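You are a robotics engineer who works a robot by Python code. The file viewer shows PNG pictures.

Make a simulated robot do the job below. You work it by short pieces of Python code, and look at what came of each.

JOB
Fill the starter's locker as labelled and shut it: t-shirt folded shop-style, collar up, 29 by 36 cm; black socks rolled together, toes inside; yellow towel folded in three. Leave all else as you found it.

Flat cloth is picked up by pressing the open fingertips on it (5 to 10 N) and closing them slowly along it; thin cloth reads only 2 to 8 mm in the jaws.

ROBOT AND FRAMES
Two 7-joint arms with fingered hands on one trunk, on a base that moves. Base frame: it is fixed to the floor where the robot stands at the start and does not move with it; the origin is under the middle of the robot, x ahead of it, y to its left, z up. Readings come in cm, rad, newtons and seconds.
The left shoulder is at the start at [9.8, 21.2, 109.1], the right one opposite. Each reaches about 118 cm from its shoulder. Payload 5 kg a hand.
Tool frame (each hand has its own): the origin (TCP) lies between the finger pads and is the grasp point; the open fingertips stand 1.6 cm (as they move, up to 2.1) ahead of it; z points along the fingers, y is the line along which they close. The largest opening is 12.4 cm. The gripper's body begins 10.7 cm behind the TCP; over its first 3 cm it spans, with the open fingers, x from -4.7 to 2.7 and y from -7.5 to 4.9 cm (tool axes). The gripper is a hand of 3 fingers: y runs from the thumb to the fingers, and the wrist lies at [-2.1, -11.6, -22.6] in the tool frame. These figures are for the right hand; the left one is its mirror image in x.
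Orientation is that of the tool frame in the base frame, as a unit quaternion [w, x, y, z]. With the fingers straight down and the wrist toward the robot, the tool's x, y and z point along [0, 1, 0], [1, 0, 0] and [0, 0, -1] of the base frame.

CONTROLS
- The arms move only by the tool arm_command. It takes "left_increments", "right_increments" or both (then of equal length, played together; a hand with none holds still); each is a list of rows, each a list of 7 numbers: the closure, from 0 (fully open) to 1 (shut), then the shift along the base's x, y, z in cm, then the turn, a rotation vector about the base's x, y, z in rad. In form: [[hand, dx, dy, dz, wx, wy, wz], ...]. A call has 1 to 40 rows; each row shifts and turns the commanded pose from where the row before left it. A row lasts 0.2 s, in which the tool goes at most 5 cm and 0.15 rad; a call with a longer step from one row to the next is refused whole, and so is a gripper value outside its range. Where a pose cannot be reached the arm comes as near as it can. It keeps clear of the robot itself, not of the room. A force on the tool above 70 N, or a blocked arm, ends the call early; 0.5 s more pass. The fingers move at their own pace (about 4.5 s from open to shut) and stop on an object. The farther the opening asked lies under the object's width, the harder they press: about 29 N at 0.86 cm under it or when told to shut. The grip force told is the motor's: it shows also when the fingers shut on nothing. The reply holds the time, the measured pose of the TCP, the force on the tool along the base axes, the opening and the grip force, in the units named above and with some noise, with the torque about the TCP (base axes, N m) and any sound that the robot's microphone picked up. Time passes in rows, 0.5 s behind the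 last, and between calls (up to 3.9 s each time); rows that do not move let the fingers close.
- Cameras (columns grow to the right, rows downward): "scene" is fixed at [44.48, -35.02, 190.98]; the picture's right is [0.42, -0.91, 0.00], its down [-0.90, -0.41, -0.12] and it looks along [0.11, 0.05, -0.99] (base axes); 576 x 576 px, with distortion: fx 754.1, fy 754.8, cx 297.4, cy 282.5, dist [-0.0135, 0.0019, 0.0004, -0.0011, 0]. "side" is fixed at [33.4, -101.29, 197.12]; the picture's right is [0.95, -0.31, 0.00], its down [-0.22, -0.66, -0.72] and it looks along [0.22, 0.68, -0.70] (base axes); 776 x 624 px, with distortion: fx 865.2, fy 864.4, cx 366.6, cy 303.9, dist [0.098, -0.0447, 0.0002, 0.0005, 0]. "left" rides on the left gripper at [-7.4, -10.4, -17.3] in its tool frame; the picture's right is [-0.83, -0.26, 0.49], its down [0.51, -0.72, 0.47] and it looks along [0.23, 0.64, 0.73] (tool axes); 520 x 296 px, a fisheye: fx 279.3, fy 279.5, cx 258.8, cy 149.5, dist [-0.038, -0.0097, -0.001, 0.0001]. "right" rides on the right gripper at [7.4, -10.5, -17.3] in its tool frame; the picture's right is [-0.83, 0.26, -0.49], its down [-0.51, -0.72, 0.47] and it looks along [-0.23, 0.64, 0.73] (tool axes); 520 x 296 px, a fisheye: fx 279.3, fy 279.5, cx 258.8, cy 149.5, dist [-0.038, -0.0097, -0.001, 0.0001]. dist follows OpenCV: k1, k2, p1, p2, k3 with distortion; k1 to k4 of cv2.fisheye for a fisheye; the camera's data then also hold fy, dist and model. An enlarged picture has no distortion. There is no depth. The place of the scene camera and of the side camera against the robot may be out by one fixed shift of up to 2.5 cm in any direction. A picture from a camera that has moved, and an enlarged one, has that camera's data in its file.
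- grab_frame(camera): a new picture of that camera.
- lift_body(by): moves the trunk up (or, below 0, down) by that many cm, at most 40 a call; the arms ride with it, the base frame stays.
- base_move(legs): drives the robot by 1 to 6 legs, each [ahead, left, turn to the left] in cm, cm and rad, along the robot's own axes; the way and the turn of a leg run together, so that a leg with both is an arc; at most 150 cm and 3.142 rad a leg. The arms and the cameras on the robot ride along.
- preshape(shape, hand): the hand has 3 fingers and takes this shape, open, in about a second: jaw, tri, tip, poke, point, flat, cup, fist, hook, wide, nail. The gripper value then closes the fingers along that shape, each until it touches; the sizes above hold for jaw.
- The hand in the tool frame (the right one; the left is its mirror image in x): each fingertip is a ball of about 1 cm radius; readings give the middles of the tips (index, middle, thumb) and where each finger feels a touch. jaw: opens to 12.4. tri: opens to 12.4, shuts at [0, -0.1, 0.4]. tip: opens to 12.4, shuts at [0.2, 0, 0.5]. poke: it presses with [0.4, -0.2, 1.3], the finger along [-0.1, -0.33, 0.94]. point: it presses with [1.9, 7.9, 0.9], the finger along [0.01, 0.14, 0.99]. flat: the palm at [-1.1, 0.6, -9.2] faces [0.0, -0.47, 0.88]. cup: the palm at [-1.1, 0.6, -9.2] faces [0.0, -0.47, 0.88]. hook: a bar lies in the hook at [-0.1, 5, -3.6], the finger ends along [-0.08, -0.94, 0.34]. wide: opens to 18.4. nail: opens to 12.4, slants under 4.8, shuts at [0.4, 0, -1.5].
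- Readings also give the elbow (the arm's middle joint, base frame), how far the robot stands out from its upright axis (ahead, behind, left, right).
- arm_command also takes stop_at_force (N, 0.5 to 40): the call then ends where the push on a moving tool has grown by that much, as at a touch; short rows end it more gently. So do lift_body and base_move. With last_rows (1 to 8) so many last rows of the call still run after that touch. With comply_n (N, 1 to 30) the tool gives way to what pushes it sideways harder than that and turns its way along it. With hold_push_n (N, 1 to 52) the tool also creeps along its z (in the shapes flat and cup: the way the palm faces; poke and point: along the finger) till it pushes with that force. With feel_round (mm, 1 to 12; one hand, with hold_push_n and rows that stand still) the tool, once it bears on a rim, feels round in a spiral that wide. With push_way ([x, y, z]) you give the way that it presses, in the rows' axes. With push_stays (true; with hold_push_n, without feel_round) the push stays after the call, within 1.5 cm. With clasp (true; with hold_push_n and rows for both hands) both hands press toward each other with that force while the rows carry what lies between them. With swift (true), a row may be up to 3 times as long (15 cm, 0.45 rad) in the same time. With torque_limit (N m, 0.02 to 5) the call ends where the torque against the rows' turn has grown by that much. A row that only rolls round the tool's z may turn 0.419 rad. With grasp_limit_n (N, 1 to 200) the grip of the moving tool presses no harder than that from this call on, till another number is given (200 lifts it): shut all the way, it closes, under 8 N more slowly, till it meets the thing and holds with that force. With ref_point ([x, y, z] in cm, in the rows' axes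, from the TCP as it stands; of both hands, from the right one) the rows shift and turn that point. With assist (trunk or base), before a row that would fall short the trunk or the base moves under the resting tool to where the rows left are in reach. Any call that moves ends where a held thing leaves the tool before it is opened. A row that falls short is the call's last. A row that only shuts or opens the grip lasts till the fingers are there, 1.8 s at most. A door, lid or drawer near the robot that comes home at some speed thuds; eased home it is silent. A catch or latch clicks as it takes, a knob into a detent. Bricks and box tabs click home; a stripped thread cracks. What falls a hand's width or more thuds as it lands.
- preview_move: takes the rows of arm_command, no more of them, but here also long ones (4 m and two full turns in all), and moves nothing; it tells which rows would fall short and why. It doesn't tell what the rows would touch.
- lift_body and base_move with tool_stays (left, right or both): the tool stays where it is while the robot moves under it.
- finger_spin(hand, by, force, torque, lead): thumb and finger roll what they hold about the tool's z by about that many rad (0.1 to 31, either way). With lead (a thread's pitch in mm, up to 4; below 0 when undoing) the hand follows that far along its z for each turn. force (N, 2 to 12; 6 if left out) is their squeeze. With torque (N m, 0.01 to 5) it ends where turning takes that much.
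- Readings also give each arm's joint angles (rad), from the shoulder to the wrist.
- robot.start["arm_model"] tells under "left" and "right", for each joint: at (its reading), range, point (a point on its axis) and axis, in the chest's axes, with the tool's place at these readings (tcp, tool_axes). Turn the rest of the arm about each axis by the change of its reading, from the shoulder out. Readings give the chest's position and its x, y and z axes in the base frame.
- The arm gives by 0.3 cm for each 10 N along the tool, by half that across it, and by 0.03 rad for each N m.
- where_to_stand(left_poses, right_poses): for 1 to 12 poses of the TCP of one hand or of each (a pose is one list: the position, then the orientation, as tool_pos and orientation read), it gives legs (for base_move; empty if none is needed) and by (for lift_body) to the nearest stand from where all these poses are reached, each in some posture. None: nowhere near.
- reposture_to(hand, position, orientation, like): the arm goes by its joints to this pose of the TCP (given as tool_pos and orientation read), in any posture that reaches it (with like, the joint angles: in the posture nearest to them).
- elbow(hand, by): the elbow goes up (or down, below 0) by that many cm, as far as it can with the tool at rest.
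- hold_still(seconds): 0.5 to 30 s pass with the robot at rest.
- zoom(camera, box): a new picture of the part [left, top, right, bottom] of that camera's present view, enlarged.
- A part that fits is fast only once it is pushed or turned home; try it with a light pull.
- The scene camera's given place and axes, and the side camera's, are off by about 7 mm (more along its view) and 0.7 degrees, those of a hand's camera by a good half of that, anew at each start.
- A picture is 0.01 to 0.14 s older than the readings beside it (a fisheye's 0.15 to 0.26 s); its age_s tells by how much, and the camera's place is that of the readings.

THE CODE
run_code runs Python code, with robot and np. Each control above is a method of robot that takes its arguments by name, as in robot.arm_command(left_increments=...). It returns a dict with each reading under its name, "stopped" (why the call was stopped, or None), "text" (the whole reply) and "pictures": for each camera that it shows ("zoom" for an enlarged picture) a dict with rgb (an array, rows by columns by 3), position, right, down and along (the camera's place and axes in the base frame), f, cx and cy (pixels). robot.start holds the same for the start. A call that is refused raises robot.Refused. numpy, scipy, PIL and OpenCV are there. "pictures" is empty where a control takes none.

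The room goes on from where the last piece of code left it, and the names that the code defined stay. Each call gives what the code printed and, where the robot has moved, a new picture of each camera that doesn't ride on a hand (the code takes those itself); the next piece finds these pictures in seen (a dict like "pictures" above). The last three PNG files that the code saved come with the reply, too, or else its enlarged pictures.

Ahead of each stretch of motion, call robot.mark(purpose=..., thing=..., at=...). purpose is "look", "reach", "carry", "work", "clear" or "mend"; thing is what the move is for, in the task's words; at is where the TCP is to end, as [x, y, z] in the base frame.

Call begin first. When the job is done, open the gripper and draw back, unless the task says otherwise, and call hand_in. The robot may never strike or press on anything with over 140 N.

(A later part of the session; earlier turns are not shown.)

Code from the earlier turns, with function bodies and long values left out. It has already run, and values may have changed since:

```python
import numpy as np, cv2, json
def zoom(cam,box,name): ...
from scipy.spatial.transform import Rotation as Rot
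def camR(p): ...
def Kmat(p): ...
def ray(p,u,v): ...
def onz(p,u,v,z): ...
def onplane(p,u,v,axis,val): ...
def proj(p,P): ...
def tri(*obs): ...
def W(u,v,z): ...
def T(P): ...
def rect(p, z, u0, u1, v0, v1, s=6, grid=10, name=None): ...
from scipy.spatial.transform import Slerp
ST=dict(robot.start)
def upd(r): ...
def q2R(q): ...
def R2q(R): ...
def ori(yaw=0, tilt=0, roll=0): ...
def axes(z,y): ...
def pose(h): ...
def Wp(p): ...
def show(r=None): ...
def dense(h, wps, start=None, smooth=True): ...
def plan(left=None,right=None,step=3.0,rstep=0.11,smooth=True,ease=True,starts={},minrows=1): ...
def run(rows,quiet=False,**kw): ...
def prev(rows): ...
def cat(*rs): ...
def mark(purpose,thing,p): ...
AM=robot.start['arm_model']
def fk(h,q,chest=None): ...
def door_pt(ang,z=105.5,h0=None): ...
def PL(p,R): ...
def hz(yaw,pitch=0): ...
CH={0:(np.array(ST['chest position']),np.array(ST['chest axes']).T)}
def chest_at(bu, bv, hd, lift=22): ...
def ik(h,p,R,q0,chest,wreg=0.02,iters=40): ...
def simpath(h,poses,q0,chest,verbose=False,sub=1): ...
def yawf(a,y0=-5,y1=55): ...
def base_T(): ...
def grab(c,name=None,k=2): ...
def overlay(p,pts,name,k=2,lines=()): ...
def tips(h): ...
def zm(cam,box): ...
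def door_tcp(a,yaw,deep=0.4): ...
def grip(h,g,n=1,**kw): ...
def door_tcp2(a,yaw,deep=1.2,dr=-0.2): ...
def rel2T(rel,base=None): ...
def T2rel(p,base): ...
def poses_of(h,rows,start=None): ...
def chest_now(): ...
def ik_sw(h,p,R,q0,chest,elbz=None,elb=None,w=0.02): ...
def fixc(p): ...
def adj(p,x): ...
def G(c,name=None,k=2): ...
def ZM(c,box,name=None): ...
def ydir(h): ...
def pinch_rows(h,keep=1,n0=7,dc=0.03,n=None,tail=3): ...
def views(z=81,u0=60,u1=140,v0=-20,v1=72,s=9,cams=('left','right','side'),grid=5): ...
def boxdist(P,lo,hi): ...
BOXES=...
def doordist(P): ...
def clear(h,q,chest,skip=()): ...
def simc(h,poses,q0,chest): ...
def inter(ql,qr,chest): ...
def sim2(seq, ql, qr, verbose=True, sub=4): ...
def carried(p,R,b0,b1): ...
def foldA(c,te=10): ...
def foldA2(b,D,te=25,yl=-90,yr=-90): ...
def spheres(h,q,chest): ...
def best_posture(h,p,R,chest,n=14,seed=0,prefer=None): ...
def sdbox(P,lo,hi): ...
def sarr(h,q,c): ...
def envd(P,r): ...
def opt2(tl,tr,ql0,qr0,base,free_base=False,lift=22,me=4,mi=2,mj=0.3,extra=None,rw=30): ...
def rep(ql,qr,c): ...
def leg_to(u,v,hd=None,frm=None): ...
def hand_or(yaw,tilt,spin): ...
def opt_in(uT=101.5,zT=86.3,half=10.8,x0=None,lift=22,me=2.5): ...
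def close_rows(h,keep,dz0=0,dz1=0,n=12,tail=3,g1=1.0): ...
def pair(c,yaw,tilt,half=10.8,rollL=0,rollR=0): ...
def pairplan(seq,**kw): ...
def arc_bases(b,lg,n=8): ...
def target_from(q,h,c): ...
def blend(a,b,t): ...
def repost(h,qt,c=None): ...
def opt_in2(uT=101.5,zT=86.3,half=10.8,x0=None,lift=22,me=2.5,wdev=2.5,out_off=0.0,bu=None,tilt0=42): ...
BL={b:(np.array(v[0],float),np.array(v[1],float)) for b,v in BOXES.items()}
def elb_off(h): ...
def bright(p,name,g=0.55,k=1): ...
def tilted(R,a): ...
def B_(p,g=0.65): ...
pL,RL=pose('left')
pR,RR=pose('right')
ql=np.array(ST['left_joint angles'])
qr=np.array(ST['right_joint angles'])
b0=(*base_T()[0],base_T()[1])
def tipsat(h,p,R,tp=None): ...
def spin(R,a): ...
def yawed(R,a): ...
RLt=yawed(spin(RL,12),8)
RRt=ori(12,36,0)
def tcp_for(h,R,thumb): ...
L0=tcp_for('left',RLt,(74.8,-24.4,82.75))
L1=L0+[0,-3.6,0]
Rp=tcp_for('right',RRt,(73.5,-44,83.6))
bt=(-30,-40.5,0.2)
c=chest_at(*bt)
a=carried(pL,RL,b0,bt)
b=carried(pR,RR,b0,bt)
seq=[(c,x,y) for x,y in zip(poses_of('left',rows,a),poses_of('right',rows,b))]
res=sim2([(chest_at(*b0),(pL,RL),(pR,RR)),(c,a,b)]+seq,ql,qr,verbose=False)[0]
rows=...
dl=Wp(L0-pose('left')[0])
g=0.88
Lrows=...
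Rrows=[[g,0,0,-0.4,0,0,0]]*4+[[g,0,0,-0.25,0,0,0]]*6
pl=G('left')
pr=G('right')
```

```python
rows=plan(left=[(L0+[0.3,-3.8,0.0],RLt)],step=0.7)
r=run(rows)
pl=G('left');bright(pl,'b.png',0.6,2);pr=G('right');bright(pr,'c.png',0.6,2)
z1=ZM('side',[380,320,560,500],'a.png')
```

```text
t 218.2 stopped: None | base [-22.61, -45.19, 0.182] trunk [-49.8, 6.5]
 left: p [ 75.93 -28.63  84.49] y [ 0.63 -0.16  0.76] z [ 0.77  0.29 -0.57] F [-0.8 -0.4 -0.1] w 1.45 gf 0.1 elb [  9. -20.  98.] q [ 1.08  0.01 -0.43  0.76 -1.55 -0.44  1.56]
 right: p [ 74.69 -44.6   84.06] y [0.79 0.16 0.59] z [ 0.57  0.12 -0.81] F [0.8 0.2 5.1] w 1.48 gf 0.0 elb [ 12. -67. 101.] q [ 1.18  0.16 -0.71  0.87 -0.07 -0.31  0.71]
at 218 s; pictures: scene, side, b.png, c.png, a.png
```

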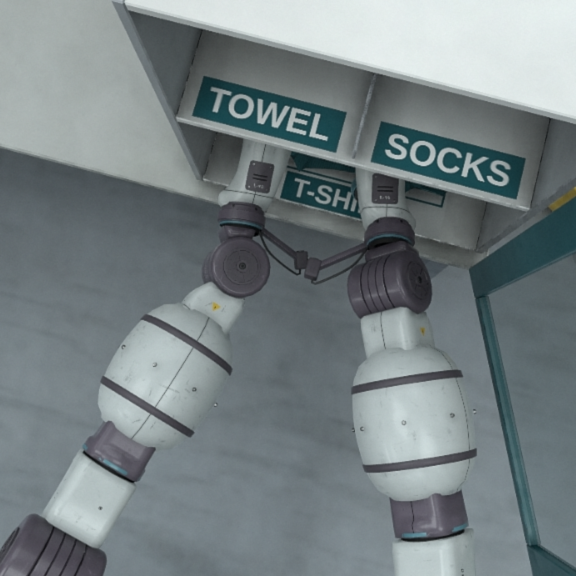

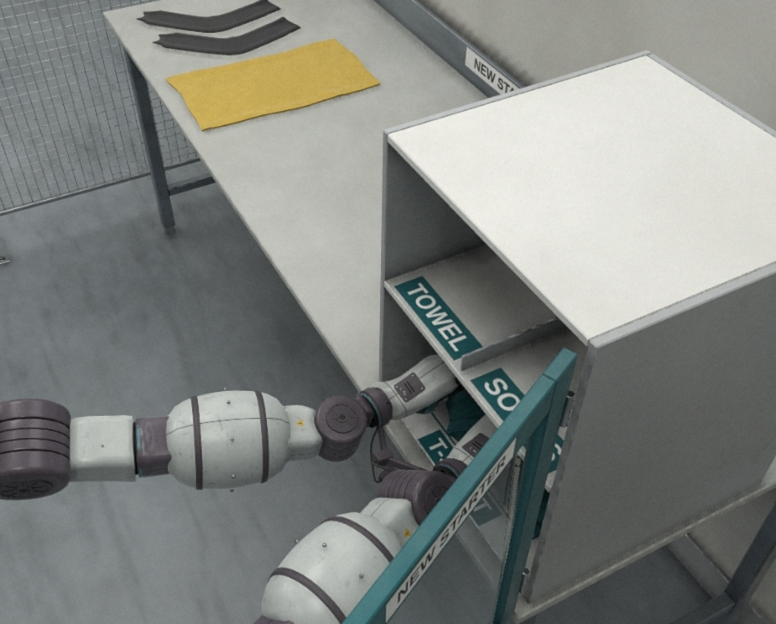

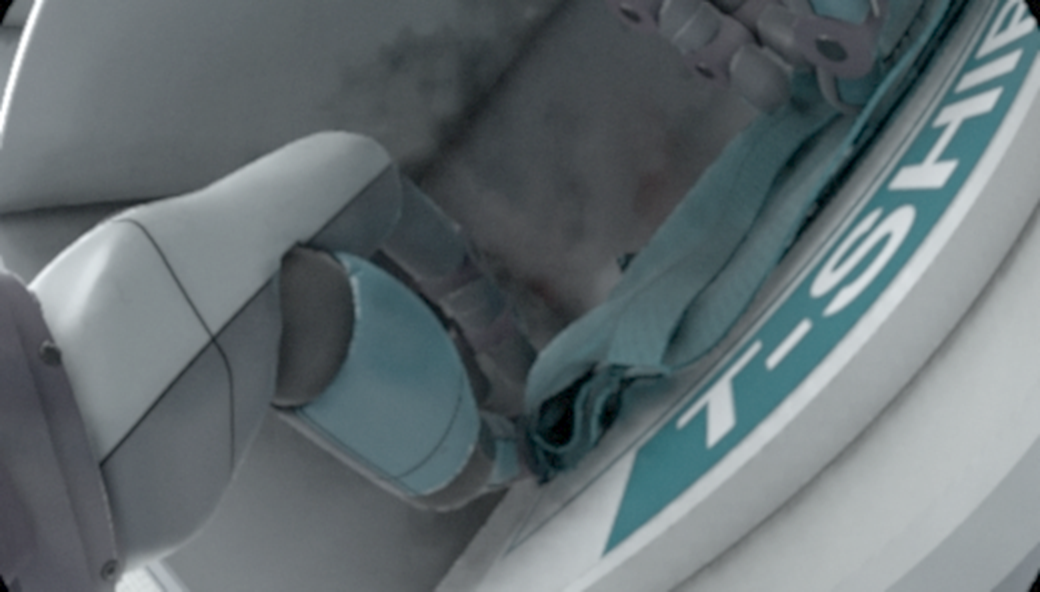

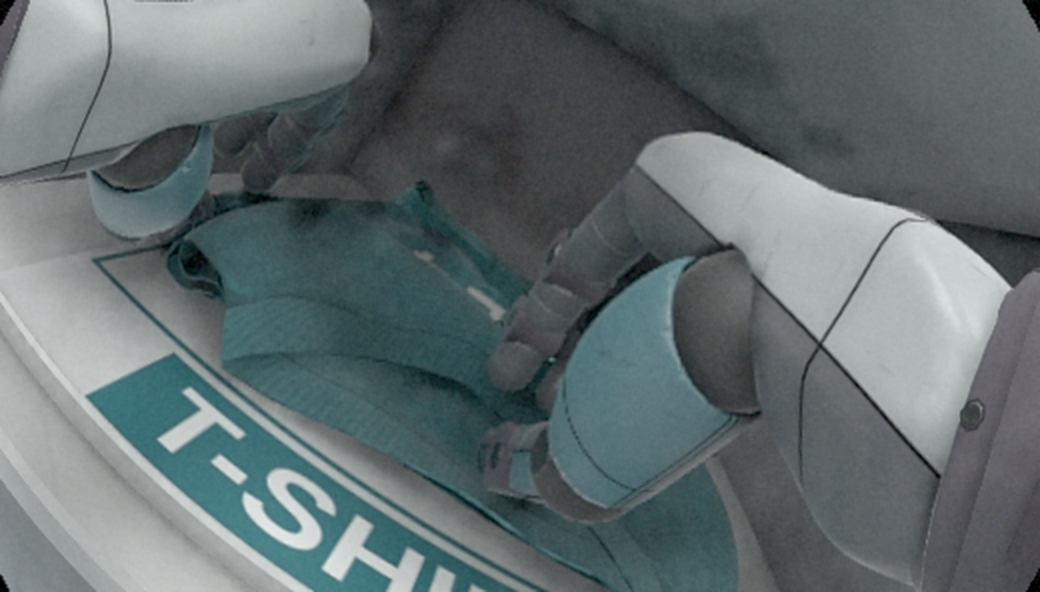

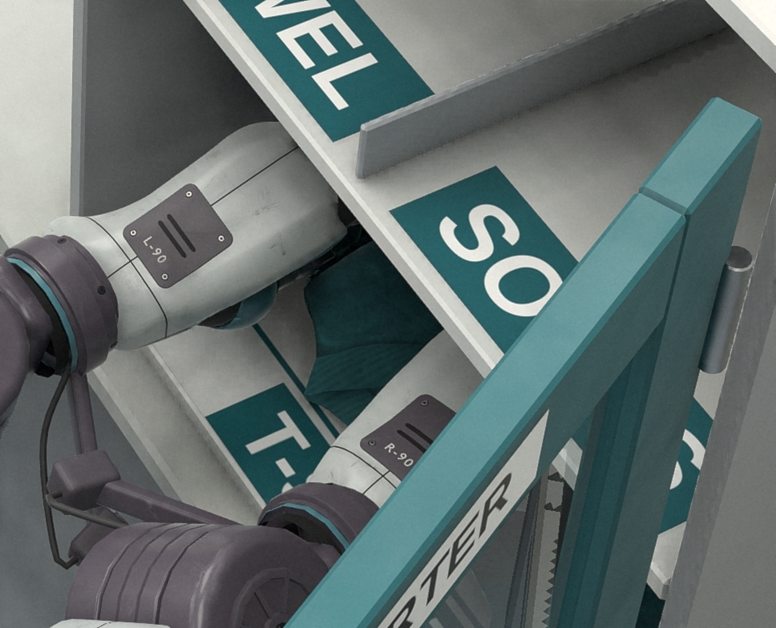

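```python
mark('clear','t-shirt',L0+[0,-1.3,3.0])
rows=plan(left=[(L0+[0.2,-2.2,0.5],RLt),(L0+[0,-1.3,3.0],RLt)],step=0.9)
r=run(rows)
pl=G('left');bright(pl,'b.png',0.6,2);pr=G('right');bright(pr,'c.png',0.6,2)
z1=ZM('side',[380,320,560,500],'a.png')
```

```text
t 220.2 stopped: None | base [-22.61, -45.19, 0.182] trunk [-49.8, 6.5]
 left: p [ 75.65 -26.11  87.36] y [ 0.63 -0.16  0.76] z [ 0.77  0.3  -0.57] F [-0.8 -0.7  0. ] w 1.45 gf 0.0 elb [  8. -19.  96.] q [ 1.04  0.02 -0.35  0.89 -1.4  -0.39  1.33]
 right: p [ 74.72 -44.61  84.02] y [0.79 0.16 0.59] z [ 0.57  0.12 -0.81] F [0.7 0.2 4.5] w 1.76 gf 0.0 elb [ 12. -67. 101.] q [ 1.18  0.16 -0.71  0.87 -0.07 -0.31  0.71]
at 220 s; pictures: scene, side, b.png, c.png, a.png
```

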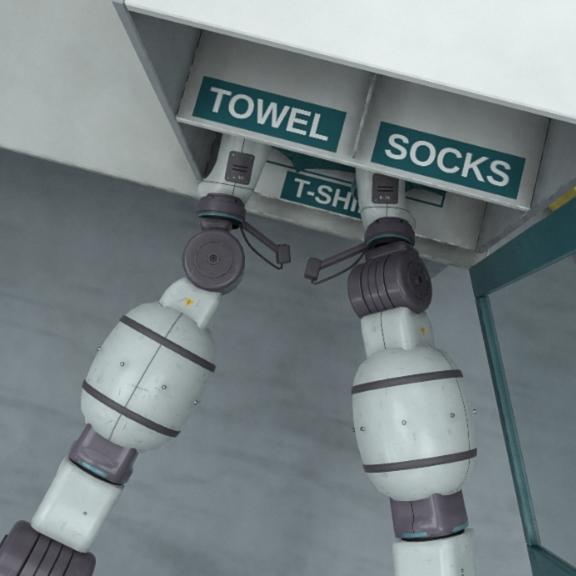

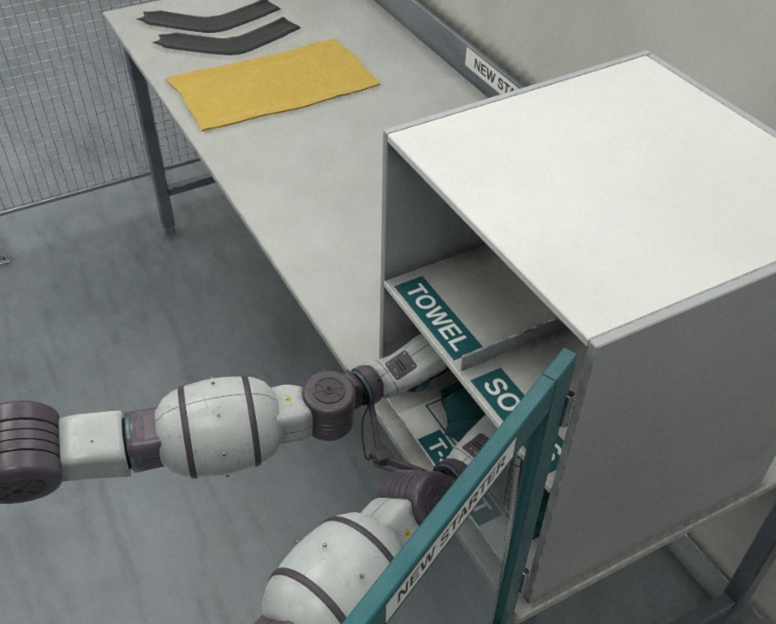

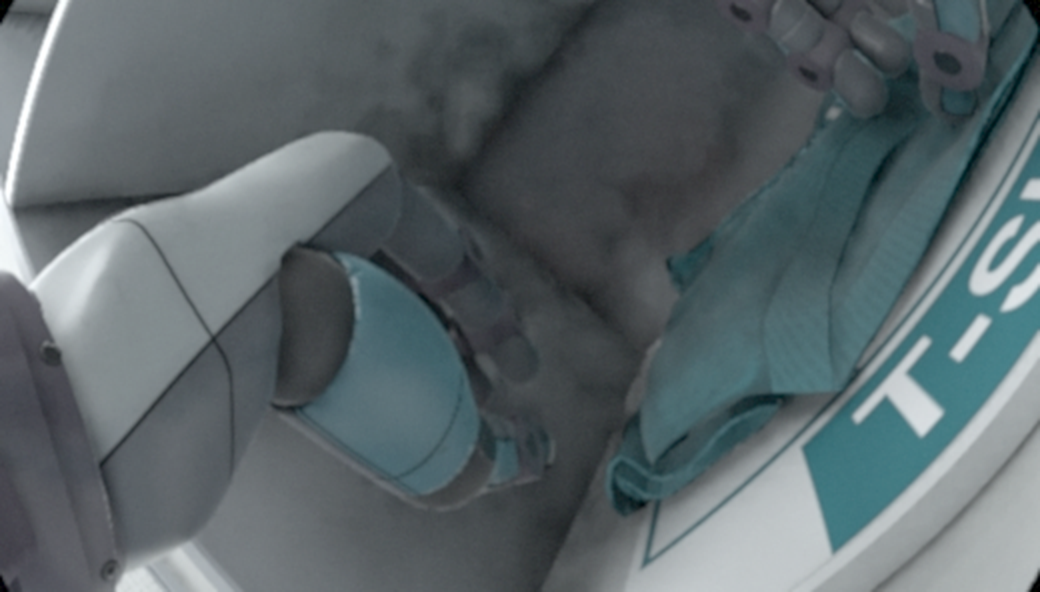

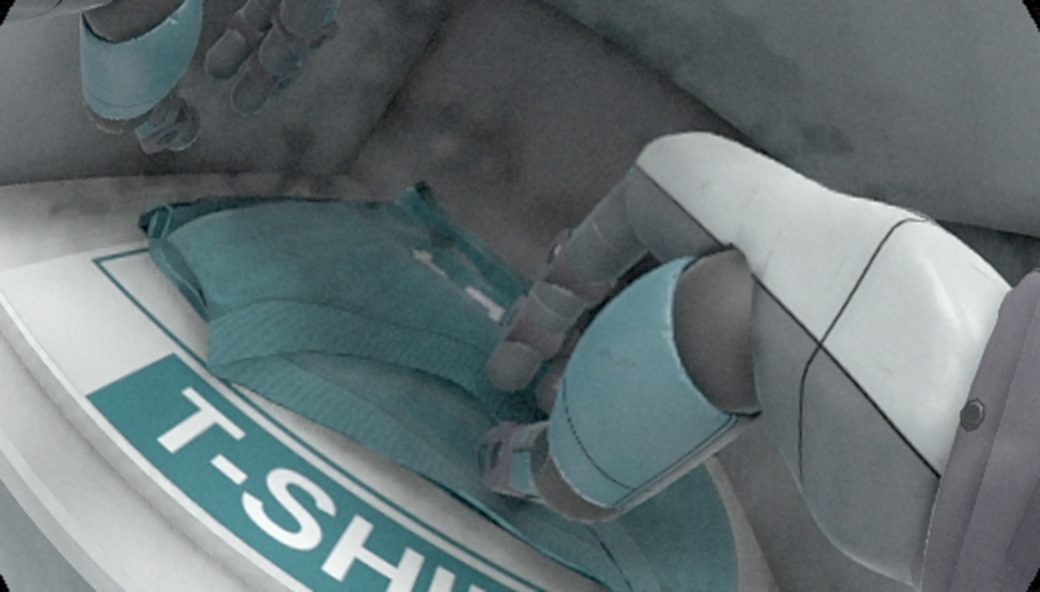

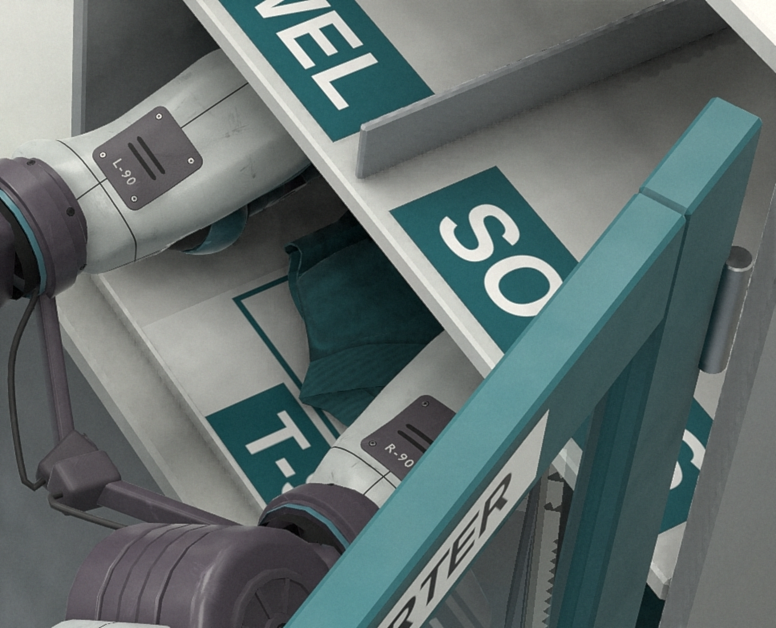

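```python
def h2(x,y): return ((x+0.5)/2-0.5,(y+0.5)/2-0.5)
X,e=tri((z1,286,250),(pl,*h2(612,470)),(pr,*h2(152,222)));print('corner top',T(X),e)
X,e=tri((pl,*h2(620,510)),(pr,*h2(140,220)));print('corner low',T(X),e)
print(T(onz(z1,286,250,83)),T(onz(z1,345,213,83)),T(onz(z1,345,213,82)),'before',T(onz(z1,264,215,83)))
print('outline corner',T(tri((z1,232,297),(pl,*h2(644,567)),(pr,*h2(92,260)))[0]))
rect(pr,82.6,62,106,-62,-20,s=16,grid=2,name='a.png')
rect(z1,82.6,62,86,-46,-20,s=24,grid=2,name='b.png');
```

```text
corner top [ 72.04 -28.23  82.97] [0.31, 0.39, 0.45]
corner low [ 71.8  -27.66  82.18] [0.19, 0.19]
[ 72.18 -27.88  83.  ] [ 76.   -27.23  83.  ] [ 76.52 -26.53  82.  ] before [ 72.4  -25.45  83.  ]
outline corner [ 69.21 -28.01  81.05]
at 220 s; pictures: a.png, b.png
```

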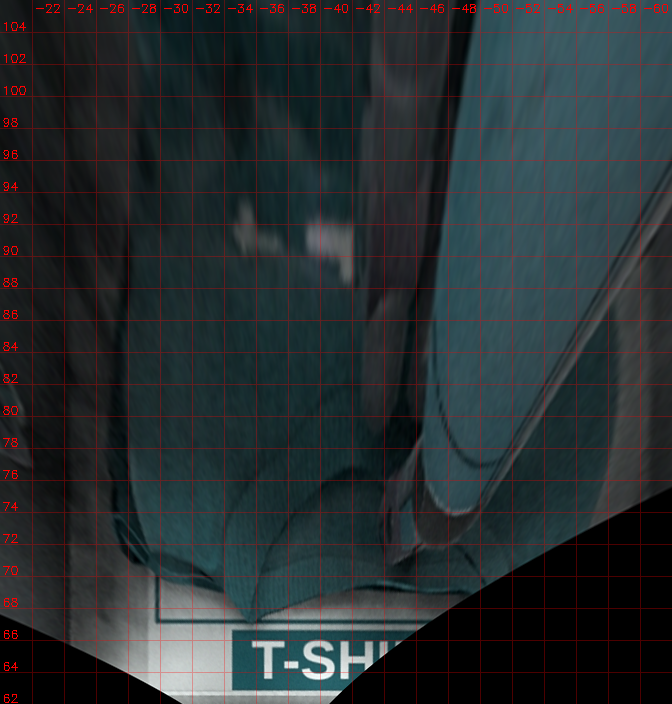

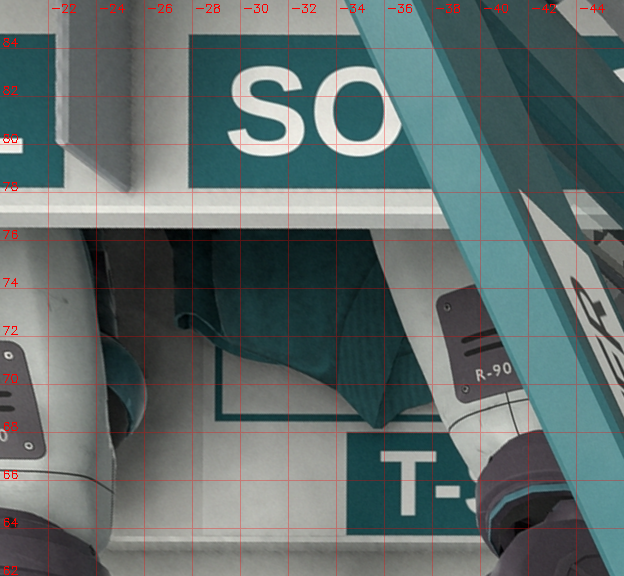

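```python
ps=G('side')
print('fence foot',[T(onz(ps,*x,0)).round(0) for x in[(0,213),(100,193),(140,185)]])
zs=ZM('side',[120,0,320,110],'a.png')
rect(zs,80.3,58,120,92,146,s=14,grid=5,name='b.png')
ZM('side',[0,0,260,300],'c.png')
print(AM['right']['range'],AM['left']['range'])
for h in('left','right'):
    t,Rt,pts,axs=fk(h,np.array(ST[h+'_joint angles']));print(h,'j7 axis in tool',Rt.T@axs[6],'wrist',Rt.T@(pts[5]-t))
print(ST['stands out'],ST['chest position'])
```

```text
fence foot [array([ 17., 175.,   0.]), array([ 52., 171.,   0.]), array([ 66., 169.,   0.])]
[[-1.15192, 2.96706], [-0.40143, 2.56563], [-2.56563, 2.56563], [0.03491, 2.51327], [-2.86234, 2.86234], [-2.00713, 2.00713], [-3.00197, 3.00197]] [[-1.15192, 2.96706], [-0.40143, 2.56563], [-2.56563, 2.56563], [0.03491, 2.51327], [-2.86234, 2.86234], [-2.00713, 2.00713], [-3.00197, 3.00197]]
left j7 axis in tool [-0.  -0.6 -0.8] wrist [  2.14 -11.58 -22.55]
right j7 axis in tool [-0.   0.6  0.8] wrist [ -2.14 -11.57 -22.55]
[109.0, 26.0, 29.0, 36.0] [-19.7, -44.48, 131.78]
at 220 s; pictures: a.png, b.png, c.png
```

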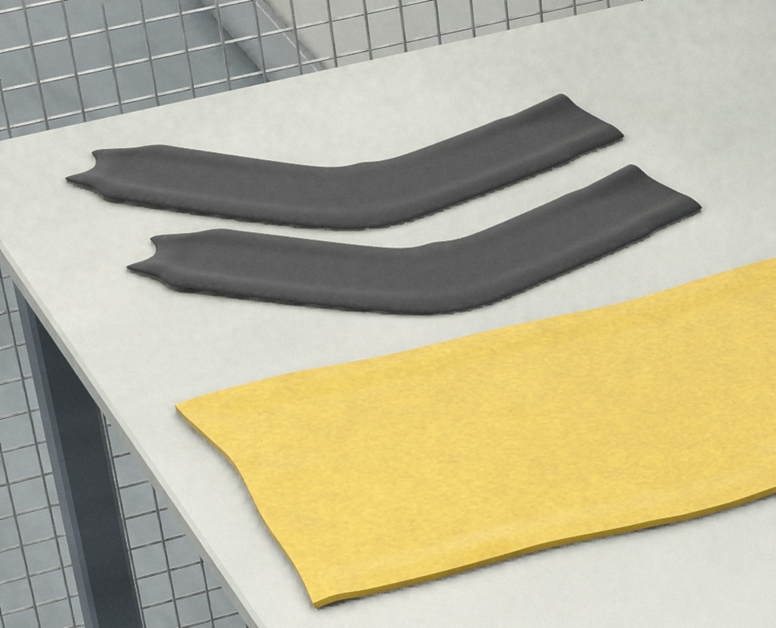

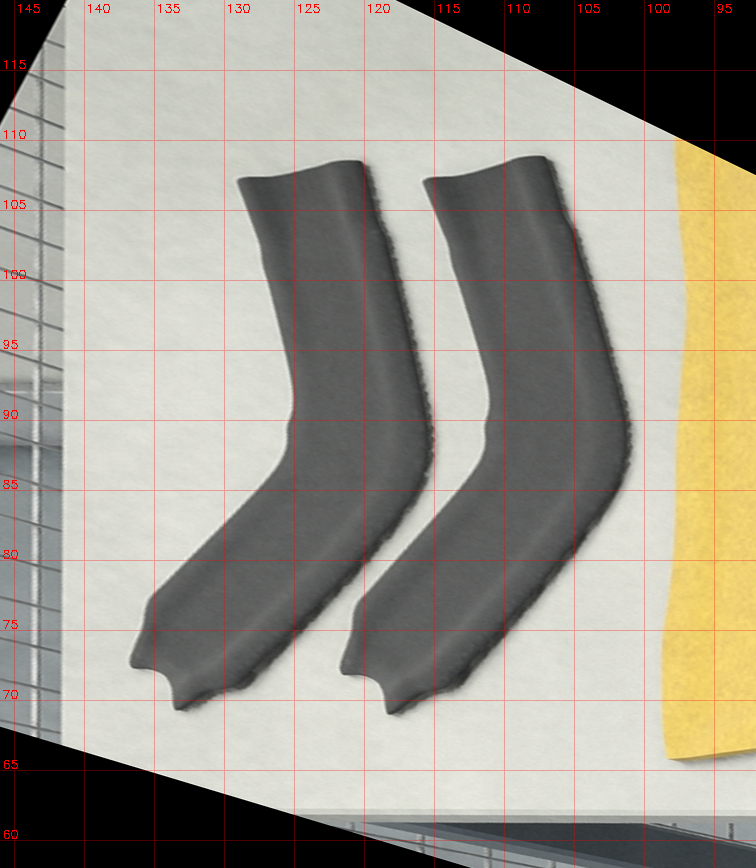

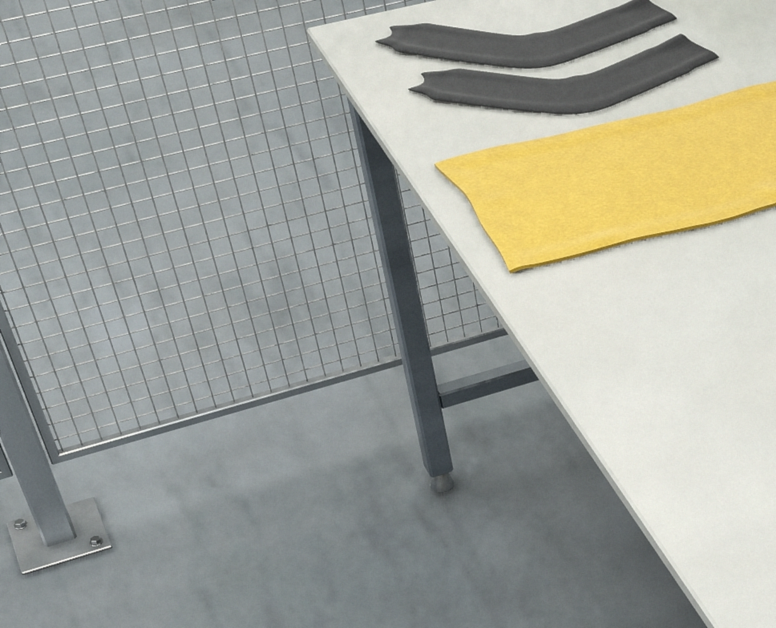

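```python
zf=ZM('side',[0,0,260,300])
print('plate',[T(onz(zf,*x,0.5)).round(1) for x in[(22,573),(111,547),(96,497)]],'post',T(onz(zf,60,540,1)).round(1))
print('leg foot',T(onz(zf,443,490,0)).round(1))
for z in(8,10,12,15): print(z,[T(onz(zf,*x,z)).round(1) for x in[(57,460),(400,364)]])
print('table corner',T(onz(zf,308,27,80)))
```

```text
plate [array([  0.6, 147. ,   0.5]), array([ 14.4, 146.7,   0.5]), array([ 14.9, 160.7,   0.5])] post [  7.5 151.7   1. ]
leg foot [ 66.6 135.8   0. ]
8 [array([ 11.3, 163.2,   8. ]), array([ 69.2, 162.4,   8. ])]
10 [array([ 11.3, 160.3,  10. ]), array([ 68.7, 159.5,  10. ])]
12 [array([ 11.4, 157.5,  12. ]), array([ 68.1, 156.7,  12. ])]
15 [array([ 11.4, 153.2,  15. ]), array([ 67.3, 152.4,  15. ])]
table corner [ 62.52 142.53  80.  ]
at 220 s; pictures: 299_zoom.png
```

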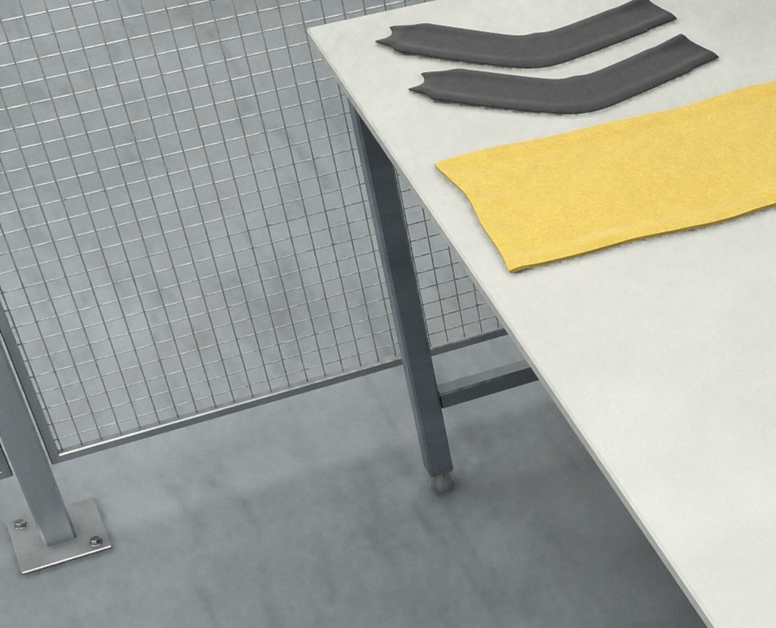

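```python
BOXES['fence']=([-100,150,0],[140,160,220]);BL['fence']=tuple(np.array(x,float) for x in BOXES['fence'])
def dirv(y): a=np.radians(y);return np.array([np.cos(a),np.sin(a),0])
pL,RL=pose('left');pR,RR=pose('right')
ql=np.array(ST['left_joint angles']);qr=np.array(ST['right_joint angles'])
b0=(*base_T()[0],base_T()[1])
TB=np.array([73.4,132.8,82.5]);CB=np.array([105,123.9,82.5]);TA=np.array([75,116.2,83.5]);CA=np.array([102.7,110.2,83.5])
RLs=ori(-41);RRs=ori(14)
def rollseq():
    out=[]
    for p,yw in(((74,117,82.5),-41),((80,111.5,84),-41),((87,107,84),-12),((95,107.5,84),14),((102,109.5,84),14)):
        p=np.array(p,float)
        out+=[(p-2*dirv(yw),ori(yw,48)),(p+2*dirv(yw)+[0,0,4],ori(yw,0)),(p+6*dirv(yw)+[0,0,2],ori(yw,-55))]
    return out
import itertools
for bt in[(28,100,20),(28,95,30),(28,90,35),(22,90,35),(30,80,40),(30,85,45),(30,75,45),(30,70,50)]:
  for lift in(22,):
    c=chest_at(*bt,lift=lift);c0=chest_at(*b0,lift=lift)
    a=carried(TB+[0,0,14],RLs,bt,b0);b=carried(CB+[0,0,14],RRs,bt,b0)
    r0,q1,q2=sim2([(c0,(pL-[25,0,-3],RL),(pR-[25,0,-6],RR)),(c0,a,b)],ql,qr,verbose=False)
    r1,q1,q2=sim2([(c,(TB,RLs),(CB,RRs)),(c,(TA,RLs),(CA,RRs))],q1,q2,verbose=False)
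    r2,_,_=sim2([(c,(np.array([62,135,100]),RLs),x) for x in rollseq()],q1,q2,verbose=False)
    print(bt,lift,[{k:float(v) for k,v in r.items()} for r in(r0,r1,r2)])
```

```text
(28, 100, 20) 22 [{'err': 0.0, 'inter': 4.4, 'env': 4.7, 'margin': 0.28}, {'err': 0.0, 'inter': 9.8, 'env': -7.4, 'margin': 0.34}, {'err': 29.9, 'inter': 2.7, 'env': -7.4, 'margin': 0.02}]
(28, 95, 30) 22 [{'err': 0.0, 'inter': 4.4, 'env': 4.7, 'margin': 0.33}, {'err': 0.0, 'inter': 9.8, 'env': -6.8, 'margin': 0.44}, {'err': 29.4, 'inter': 2.7, 'env': -7.4, 'margin': 0.02}]
(28, 90, 35) 22 [{'err': 0.0, 'inter': 4.4, 'env': 4.1, 'margin': 0.32}, {'err': 0.0, 'inter': 9.8, 'env': -6.8, 'margin': 0.52}, {'err': 11.3, 'inter': 1.3, 'env': -7.1, 'margin': 0.02}]
(22, 90, 35) 22 [{'err': 0.0, 'inter': 4.4, 'env': -1.0, 'margin': 0.41}, {'err': 0.0, 'inter': 9.8, 'env': -6.8, 'margin': 0.59}, {'err': 19.8, 'inter': 2.7, 'env': -7.1, 'margin': 0.02}]
(30, 80, 40) 22 [{'err': 0.0, 'inter': 4.4, 'env': 3.3, 'margin': 0.31}, {'err': 0.0, 'inter': 9.8, 'env': -0.4, 'margin': 0.45}, {'err': 7.3, 'inter': 2.8, 'env': -3.1, 'margin': 0.02}]
(30, 85, 45) 22 [{'err': 0.0, 'inter': 4.4, 'env': -3.2, 'margin': 0.26}, {'err': 0.0, 'inter': 9.8, 'env': -2.0, 'margin': 0.47}, {'err': 12.1, 'inter': 0.7, 'env': -5.5, 'margin': 0.02}]
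(30, 75, 45) 22 [{'err': 0.0, 'inter': 4.4, 'env': 0.1, 'margin': 0.32}, {'err': 0.0, 'inter': 9.8, 'env': 1.0, 'margin': 0.44}, {'err': 6.3, 'inter': 3.7, 'env': -1.2, 'margin': 0.02}]
(30, 70, 50) 22 [{'err': 0.0, 'inter': 4.4, 'env': -3.2, 'margin': 0.34}, {'err': 0.0, 'inter': 9.8, 'env': 1.1, 'margin': 0.43}, {'err': 8.5, 'inter': 4.4, 'env': -1.1, 'margin': 0.02}]
at 220 s; pictures: none, as the robot has not moved
```

```python
bt=(30,75,40);lift=22
c=chest_at(*bt,lift=lift);c0=chest_at(*b0,lift=lift)
a=carried(TB+[0,0,14],RLs,bt,b0);b=carried(CB+[0,0,14],RRs,bt,b0)
r0,q1,q2=sim2([(c0,(pL-[25,0,-3],RL),(pR-[25,0,-6],RR)),(c0,a,b)],ql,qr,verbose=True)
r1,q1,q2=sim2([(c,(TB,RLs),(CB,RRs)),(c,(TA,RLs),(CA,RRs))],q1,q2,verbose=True)
qs=simc('right',rollseq(),q2,c)
print(CH)
```

```text
l [ 51. -26.  90.] err 0.0 q [ 0.5  0.1 -0.3  1.8 -0.9 -0.6  0.7] elb [-15. -14.  85.] m0.53j2 {}
   r [ 50. -45.  90.] err 0.0 q [ 0.7  0.4 -0.7  1.8 -0.2 -0.8  0.8] elb [ -5. -79.  91.] m0.67j4 {}
   inter (4.4, 'wrist', 'cam')
   l [ 40. -24.  96.] err 0.0 q [ 1.4  0.8 -1.   1.7  1.6 -1.2 -0.7] elb [  5.  14. 115.] m0.80j6 {}
   r [ 59. -51.  96.] err 0.0 q [ 1.2  0.1 -0.5  1.4 -0.  -1.7  0.8] elb [ 12. -67. 101.] m0.35j6 {'shelf': (0.1, 'hand')}
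   inter (13.5, 'hand', 'cam')
   l [ 73. 133.  82.] err 0.0 q [ 1.2  0.8 -1.1  1.5  1.6 -1.1 -0.9] elb [ 22. 137. 109.] m0.94j6 {'fence': (1.0, 'wrist')}
   r [105. 124.  82.] err 0.0 q [ 1.   0.1 -0.5  1.3 -0.1 -1.4  0.9] elb [76. 80. 97.] m0.54j2 {}
   inter (13.5, 'hand', 'cam')
   l [ 75. 116.  84.] err 0.0 q [ 1.2  0.7 -1.2  1.8  1.3 -1.  -0.5] elb [ 25. 136. 107.] m0.69j4 {}
   r [103. 110.  84.] err 0.0 q [ 0.8  0.3 -0.5  1.7  0.  -1.6  0.9] elb [75. 67. 92.] m0.46j6 {'table': (4.3, 'elbow')}
   inter (9.8, 'hand', 'cam')
[ 72. 118.  82.] err 8.3 q [ 0.63 -0.38 -0.52  1.1  -1.73 -1.99  1.59] elb [47. 87. 90.] m0.02 j2 {'table': (-0.3, 'thumbbase')}
[ 76. 116.  86.] err 5.6 q [ 0.59 -0.38 -0.35  1.71 -1.09 -1.99  1.34] elb [46. 86. 89.] m0.02 j2 {}
[ 79. 113.  84.] err 0.4 q [ 0.69  0.18 -0.31  1.83  0.64 -1.99  1.97] elb [67. 69. 88.] m0.02 j6 {'table': (0.3, 'elbow')}
[ 78. 113.  84.] err 0.2 q [ 0.57 -0.38 -0.48  1.3  -1.75 -1.96  1.49] elb [45. 85. 89.] m0.02 j2 {'table': (3.7, 'wrist')}
[ 82. 110.  88.] err 1.6 q [ 0.6  -0.38 -0.24  1.81 -1.09 -1.99  1.19] elb [47. 86. 89.] m0.02 j2 {}
[ 85. 108.  86.] err 10.6 q [ 0.68 -0.08  0.09  1.84  0.25 -1.99  1.5 ] elb [60. 77. 87.] m0.02 j6 {'table': (0.2, 'elbow')}
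[ 85. 107.  84.] err 0.0 q [ 0.4  -0.03 -0.61  1.75 -1.47 -1.54  1.33] elb [49. 68. 84.] m0.37 j2 {'table': (0.7, 'fore')}
[ 89. 107.  88.] err 0.0 q [ 0.59 -0.2  -0.18  1.95 -0.74 -1.81  0.77] elb [52. 79. 87.] m0.20 j2 {'table': (2.8, 'elbow')}
[ 93. 106.  86.] err 11.8 q [ 1.14 -0.38  0.82  1.51 -0.78 -1.99  0.24] elb [ 64.  96. 101.] m0.02 j2 {}
[ 93. 107.  84.] err 0.0 q [ 0.24 -0.05 -0.27  1.9  -1.25 -0.77  1.12] elb [44. 63. 83.] m0.36 j2 {'table': (-1.0, 'fore')}
[ 97. 108.  88.] err 0.0 q [ 0.67 -0.07 -0.08  1.88 -0.36 -1.63  0.41] elb [59. 77. 87.] m0.33 j2 {'table': (0.2, 'elbow')}
[101. 109.  86.] err 4.3 q [ 1.21 -0.16  0.46  1.01 -0.39 -1.99  0.18] elb [ 73.  91. 103.] m0.02 j6 {}
[100. 109.  84.] err 0.0 q [ 0.37 -0.05 -0.19  1.78 -1.18 -0.71  1.09] elb [49. 67. 83.] m0.36 j2 {'table': (-1.6, 'fore')}
[104. 110.  88.] err 0.0 q [ 0.79 -0.05 -0.03  1.7  -0.32 -1.56  0.4 ] elb [64. 79. 90.] m0.35 j2 {'table': (2.7, 'elbow')}
[108. 111.  86.] err 0.0 q [ 1.42  0.02  0.29  0.53 -0.15 -1.89  0.31] elb [ 82.  88. 111.] m0.12 j6 {}
{0: (array([  8.21,  -0.01, 110.27]), array([[ 0.81, -0.  ,  0.59],
       [ 0.  ,  1.  ,  0.  ],
       [-0.59,  0.  ,  0.81]])), 22: (array([  3.17,  -0.01, 131.83]), array([[ 0.94, -0.  ,  0.34],
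       [ 0.  ,  1.  ,  0.  ],
       [-0.34,  0.  ,  0.94]]))}
at 220 s; pictures: none, as the robot has not moved
```

```python
def scanroll(h,seq,bts,q0s,lifts=(22,)):
    res=[]
    lim=np.array(AM[h]['range'])
    for bt in bts:
      for lift in lifts:
        c=chest_at(*bt,lift=lift)
        for q0 in q0s:
            q=np.array(q0,float);we=0;mm=9;ec=9;jm=0
            q=ik(h,*seq[1],q,c,iters=80)[0]
            prevp=seq[1]
            for p,R in seq:
                sl=Slerp([0,1],Rot.concatenate([prevp[1],R]));n=max(1,int((R*prevp[1].inv()).magnitude()/0.3))
                for k in range(1,n+1): q,e,er,pts=ik(h,prevp[0]+(p-prevp[0])*k/n,sl(k/n),q,c)
                prevp=(p,R);m=np.minimum(q-lim[:,0],lim[:,1]-q)
                we=max(we,e+er*20)
                if m.min()<mm: mm=m.min();jm=m.argmin()+1
                cl=clear(h,q,c);ec=min([ec]+[v[0] for v in cl.values() if v[1] not in('thumbbase','hand')])
            res.append((round(we,1),round(mm,2),int(jm),ec,bt,lift,q0))
    return res
qo=[1.4,1.1,-1.3,1.6,1.3,-1.2,0.5]
res=scanroll('right',rollseq(),[(u,v,hd) for u in(22,30) for v in(75,90,105) for hd in(10,30,50)],[qo],lifts=(22,))
for x in sorted(res,key=lambda x:(x[0],-x[1])): print(x[:6])
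```

```text
(np.float64(5.9), np.float64(0.02), 3, 0.5, (22, 90, 30), 22)
(np.float64(6.1), np.float64(0.02), 3, 3.5, (22, 75, 50), 22)
(np.float64(6.7), np.float64(0.02), 2, 3.4, (22, 105, 10), 22)
(np.float64(7.7), np.float64(0.02), 3, 3.5, (30, 75, 50), 22)
(np.float64(10.9), np.float64(0.02), 2, 3.4, (30, 90, 30), 22)
(np.float64(11.5), np.float64(0.02), 2, 3.5, (22, 75, 30), 22)
(np.float64(11.7), np.float64(0.02), 3, 3.4, (22, 105, 30), 22)
(np.float64(15.2), np.float64(0.02), 3, 0.1, (30, 105, 30), 22)
(np.float64(16.6), np.float64(0.02), 3, 3.4, (22, 105, 50), 22)
(np.float64(16.7), np.float64(0.02), 3, 3.6, (22, 90, 50), 22)
(np.float64(17.5), np.float64(0.02), 2, 3.5, (22, 90, 10), 22)
(np.float64(17.5), np.float64(0.02), 3, 3.5, (30, 90, 50), 22)
(np.float64(18.5), np.float64(0.02), 2, 3.4, (30, 75, 30), 22)
(np.float64(21.7), np.float64(0.02), 2, 1.3, (30, 105, 10), 22)
(np.float64(22.0), np.float64(0.02), 2, -5.9, (22, 75, 10), 22)
(np.float64(22.7), np.float64(0.02), 2, 3.4, (30, 90, 10), 22)
(np.float64(29.2), np.float64(0.02), 3, 2.8, (30, 105, 50), 22)
(np.float64(29.9), np.float64(0.02), 2, -5.9, (30, 75, 10), 22)
at 220 s; pictures: none, as the robot has not moved
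```

```python
def rollseq2(flip):
    out=[]
    for p,yw in(((74,117,82.5),-41),((80,111.5,84),-41),((87,107,84),-12),((95,107.5,84),14),((102,109.5,84),14)):
        p=np.array(p,float)
        if flip: out+=[(p-2*dirv(yw),ori(yw+180,-50)),(p+2*dirv(yw)+[0,0,4],ori(yw+180,0)),(p+6*dirv(yw)+[0,0,2],ori(yw+180,50))]
        else: out+=[(p-2*dirv(yw),ori(yw,48)),(p+2*dirv(yw)+[0,0,4],ori(yw,0)),(p+6*dirv(yw)+[0,0,2],ori(yw,-55))]
    return out
res=scanroll('right',rollseq2(1),[(u,v,hd) for u in(22,30) for v in(65,80,95) for hd in(30,50,70)],[[1.2,0.6,-1.0,1.6,1.6,-1.1,-0.9]])
for x in sorted(res,key=lambda x:(x[0],-x[1])): print('R',[float(y) for y in x[:4]],x[4])
res=scanroll('left',rollseq2(0),[(u,v,hd) for u in(22,30) for v in(50,65,80,95) for hd in(0,20,40,60)],[[1.2,0.6,-1.0,1.6,1.6,-1.1,-0.9]])
for x in sorted(res,key=lambda x:(x[0],-x[1]))[:14]: print('L',[float(y) for y in x[:4]],x[4])
```

```text
R [19.7, 0.02, 6.0, 3.0] (30, 80, 50)
R [20.3, 0.02, 6.0, 3.0] (30, 95, 30)
R [20.9, 0.02, 6.0, 3.0] (22, 80, 70)
R [21.5, 0.02, 6.0, 3.0] (30, 65, 50)
R [22.6, 0.02, 6.0, 3.0] (22, 95, 50)
R [23.9, 0.02, 5.0, 2.3] (30, 80, 70)
R [25.0, 0.02, 5.0, -0.5] (30, 95, 70)
R [25.9, 0.02, 5.0, 4.6] (22, 95, 70)
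R [26.4, 0.02, 6.0, 1.4] (30, 95, 50)
R [33.4, 0.1, 6.0, 3.0] (22, 65, 30)
R [128.5, 0.02, 4.0, -5.9] (22, 65, 70)
R [156.6, 0.02, 4.0, 3.0] (22, 80, 30)
R [191.5, 0.02, 4.0, 3.0] (22, 80, 50)
R [205.7, 0.02, 4.0, 3.0] (30, 65, 70)
R [210.2, 0.02, 4.0, -6.2] (22, 95, 30)
R [212.7, 0.02, 4.0, 3.0] (22, 65, 50)
R [214.5, 0.02, 4.0, 3.0] (30, 80, 30)
R [232.0, 0.02, 4.0, 3.0] (30, 65, 30)
L [0.0, 0.27, 4.0, -5.9] (30, 80, 0)
L [0.0, 0.13, 4.0, -6.8] (30, 95, 0)
L [2.3, 0.23, 2.0, -6.8] (30, 95, 20)
L [2.7, 0.29, 4.0, -6.8] (22, 95, 0)
L [3.5, 0.32, 4.0, -0.9] (30, 80, 20)
L [4.1, 0.32, 4.0, -5.3] (22, 80, 0)
L [6.7, 0.05, 4.0, 3.4] (30, 65, 20)
L [7.4, 0.02, 3.0, 3.6] (30, 65, 0)
L [7.9, 0.02, 1.0, 3.8] (30, 50, 0)
L [9.5, 0.05, 4.0, -6.8] (22, 95, 20)
L [11.6, 0.32, 4.0, -0.4] (22, 80, 20)
L [12.8, 0.32, 4.0, 3.4] (30, 50, 20)
L [13.6, 0.02, 2.0, 1.2] (30, 80, 40)
L [19.6, 0.07, 4.0, 3.4] (22, 50, 20)
at 220 s; pictures: none, as the robot has not moved
```

```python
def rollseq3(t0=45,t1=-45):
    out=[]
    for p,yw in(((74,117,83),-41),((80,111.5,84),-41),((87,107,84),-12),((95,107.5,84),14),((102,109.5,84),14)):
        p=np.array(p,float)
        out+=[(p-2*dirv(yw),ori(yw,t0)),(p+2*dirv(yw)+[0,0,4],ori(yw,0)),(p+6*dirv(yw)+[0,0,2],ori(yw,t1))]
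    return out
for bt,lift in(((30,78,10),22),((28,80,15),27)):
    c=chest_at(*bt,lift=lift);print(bt,lift)
    q=ik('left',TA,RLs,[1.0,0.5,-0.8,1.8,1.0,-1.1,-0.5],c,iters=80)[0]
    qs=simc('left',rollseq3(),q,c)
```

```text
(30, 78, 10) 22
[ 72. 118.  83.] err 0.0 q [-0.13  0.69  0.22  1.9   2.17 -0.84 -1.55] elb [ 13. 128.  97.] m0.61 j4 {'table': (3.5, 'thumbbase')}
[ 76. 116.  87.] err 0.0 q [ 0.41  1.19 -0.38  2.17  1.24 -0.91 -0.26] elb [ 28. 144. 112.] m0.35 j4 {'fence': (-1.6, 'elbow')}
[ 79. 113.  85.] err 0.0 q [ 1.35  0.89 -1.33  1.9   1.18 -1.63  0.09] elb [ 53. 139. 114.] m0.38 j6 {'fence': (3.7, 'elbow')}
[ 78. 113.  84.] err 0.0 q [ 1.11  1.35 -1.62  1.93  0.82  0.55  0.16] elb [ 33. 147. 121.] m0.58 j4 {'table': (4.5, 'thumbbase'), 'fence': (-3.7, 'elbow')}
[ 82. 110.  88.] err 0.0 q [ 1.8   1.21 -1.93  2.12  1.19 -0.55  0.14] elb [ 43. 146. 128.] m0.40 j4 {'fence': (-3.0, 'elbow')}
[ 85. 108.  86.] err 0.0 q [ 1.85  0.7  -1.93  1.76  1.46 -1.32  0.2 ] elb [ 64. 134. 127.] m0.63 j3 {}
[ 85. 107.  84.] err 0.0 q [ 0.82  1.16 -1.31  2.1  -1.07 -0.7   2.05] elb [ 35. 143. 112.] m0.41 j4 {'table': (4.5, 'thumbbase'), 'fence': (-0.8, 'elbow')}
[ 89. 107.  88.] err 0.0 q [ 1.57  1.04 -1.64  2.09  0.7  -0.9   0.95] elb [ 49. 143. 122.] m0.42 j4 {'fence': (0.0, 'elbow')}
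[ 93. 106.  86.] err 0.0 q [ 1.74  0.62 -1.75  1.47  1.52 -1.4   0.49] elb [ 67. 131. 123.] m0.61 j6 {}
[ 93. 107.  84.] err 0.0 q [ 1.23  0.9  -1.71  2.03 -0.67 -1.34  1.92] elb [ 50. 139. 110.] m0.48 j4 {'table': (4.5, 'thumbbase'), 'fence': (4.5, 'elbow')}
[ 97. 108.  88.] err 0.0 q [ 1.6   0.88 -1.62  1.94  0.62 -1.16  1.36] elb [ 56. 139. 121.] m0.58 j4 {'fence': (3.8, 'elbow')}
[101. 109.  86.] err 0.0 q [ 1.68  0.56 -1.63  1.18  1.55 -1.43  0.69] elb [ 68. 129. 121.] m0.57 j6 {}
[100. 109.  84.] err 0.0 q [ 1.29  0.85 -1.69  1.89 -0.6  -1.23  1.94] elb [ 53. 138. 111.] m0.63 j4 {'table': (4.5, 'thumbbase')}
[104. 110.  88.] err 0.0 q [ 1.67  0.8  -1.68  1.74  0.71 -1.06  1.29] elb [ 60. 137. 122.] m0.78 j4 {}
[108. 111.  86.] err 0.0 q [ 1.71  0.39 -1.68  0.81  1.63 -1.43  0.48] elb [ 73. 122. 122.] m0.57 j6 {}
(28, 80, 15) 27
[ 72. 118.  83.] err 0.0 q [ 0.02  0.69 -0.05  1.77  2.16 -0.81 -1.62] elb [ 13. 129. 100.] m0.70 j5 {'table': (3.5, 'thumbbase')}
[ 76. 116.  87.] err 0.0 q [ 0.61  1.   -0.66  2.03  1.15 -0.96 -0.3 ] elb [ 27. 142. 111.] m0.49 j4 {'fence': (-0.3, 'elbow')}
[ 79. 113.  85.] err 0.0 q [ 1.29  0.69 -1.38  1.71  1.12 -1.59  0.03] elb [ 52. 137. 116.] m0.41 j6 {}
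[ 78. 113.  84.] err 0.0 q [ 0.18  0.73 -0.27  1.78  2.16 -0.63 -1.58] elb [ 18. 132. 100.] m0.70 j5 {'table': (4.5, 'thumbbase')}
[ 82. 110.  88.] err 0.0 q [ 0.88  0.92 -0.92  1.96  1.1  -0.95 -0.15] elb [ 36. 141. 111.] m0.55 j4 {'fence': (0.6, 'elbow')}
[ 85. 108.  86.] err 0.0 q [ 1.41  0.54 -1.48  1.56  1.2  -1.56  0.06] elb [ 58. 132. 118.] m0.44 j6 {}
[ 85. 107.  84.] err 0.0 q [ 0.24  0.67 -0.55  1.93 -0.6  -0.19  1.15] elb [ 20. 129.  98.] m0.58 j4 {'table': (4.5, 'thumbbase')}
[ 89. 107.  88.] err 0.0 q [ 1.15  0.81 -1.25  1.93  0.66 -1.    0.7 ] elb [ 45. 140. 114.] m0.59 j4 {'fence': (2.4, 'elbow')}
[ 93. 106.  86.] err 0.0 q [ 1.46  0.4  -1.48  1.24  1.3  -1.52  0.37] elb [ 63. 127. 119.] m0.48 j6 {}
[ 93. 107.  84.] err 0.0 q [ 0.87  0.7  -1.36  1.83 -0.79 -1.11  1.76] elb [ 40. 135. 104.] m0.68 j4 {'table': (4.5, 'thumbbase')}
[ 97. 108.  88.] err 0.0 q [ 1.24  0.66 -1.31  1.75  0.51 -1.21  1.14] elb [ 52. 136. 114.] m0.76 j4 {}
[101. 109.  86.] err 0.0 q [ 1.45  0.29 -1.34  0.88  1.27 -1.53  0.54] elb [ 65. 123. 119.] m0.48 j6 {}
[100. 109.  84.] err 0.0 q [ 0.95  0.64 -1.34  1.68 -0.74 -1.01  1.78] elb [ 44. 133. 105.] m0.83 j4 {'table': (4.5, 'thumbbase')}
[104. 110.  88.] err 0.0 q [ 1.34  0.59 -1.36  1.54  0.59 -1.11  1.07] elb [ 56. 134. 116.] m0.90 j6 {}
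[108. 111.  86.] err 1.0 q [ 1.55 -0.05 -1.37  0.11  1.34 -1.44  0.15] elb [ 72. 107. 123.] m0.08 j4 {}
at 220 s; pictures: none, as the robot has not moved
```

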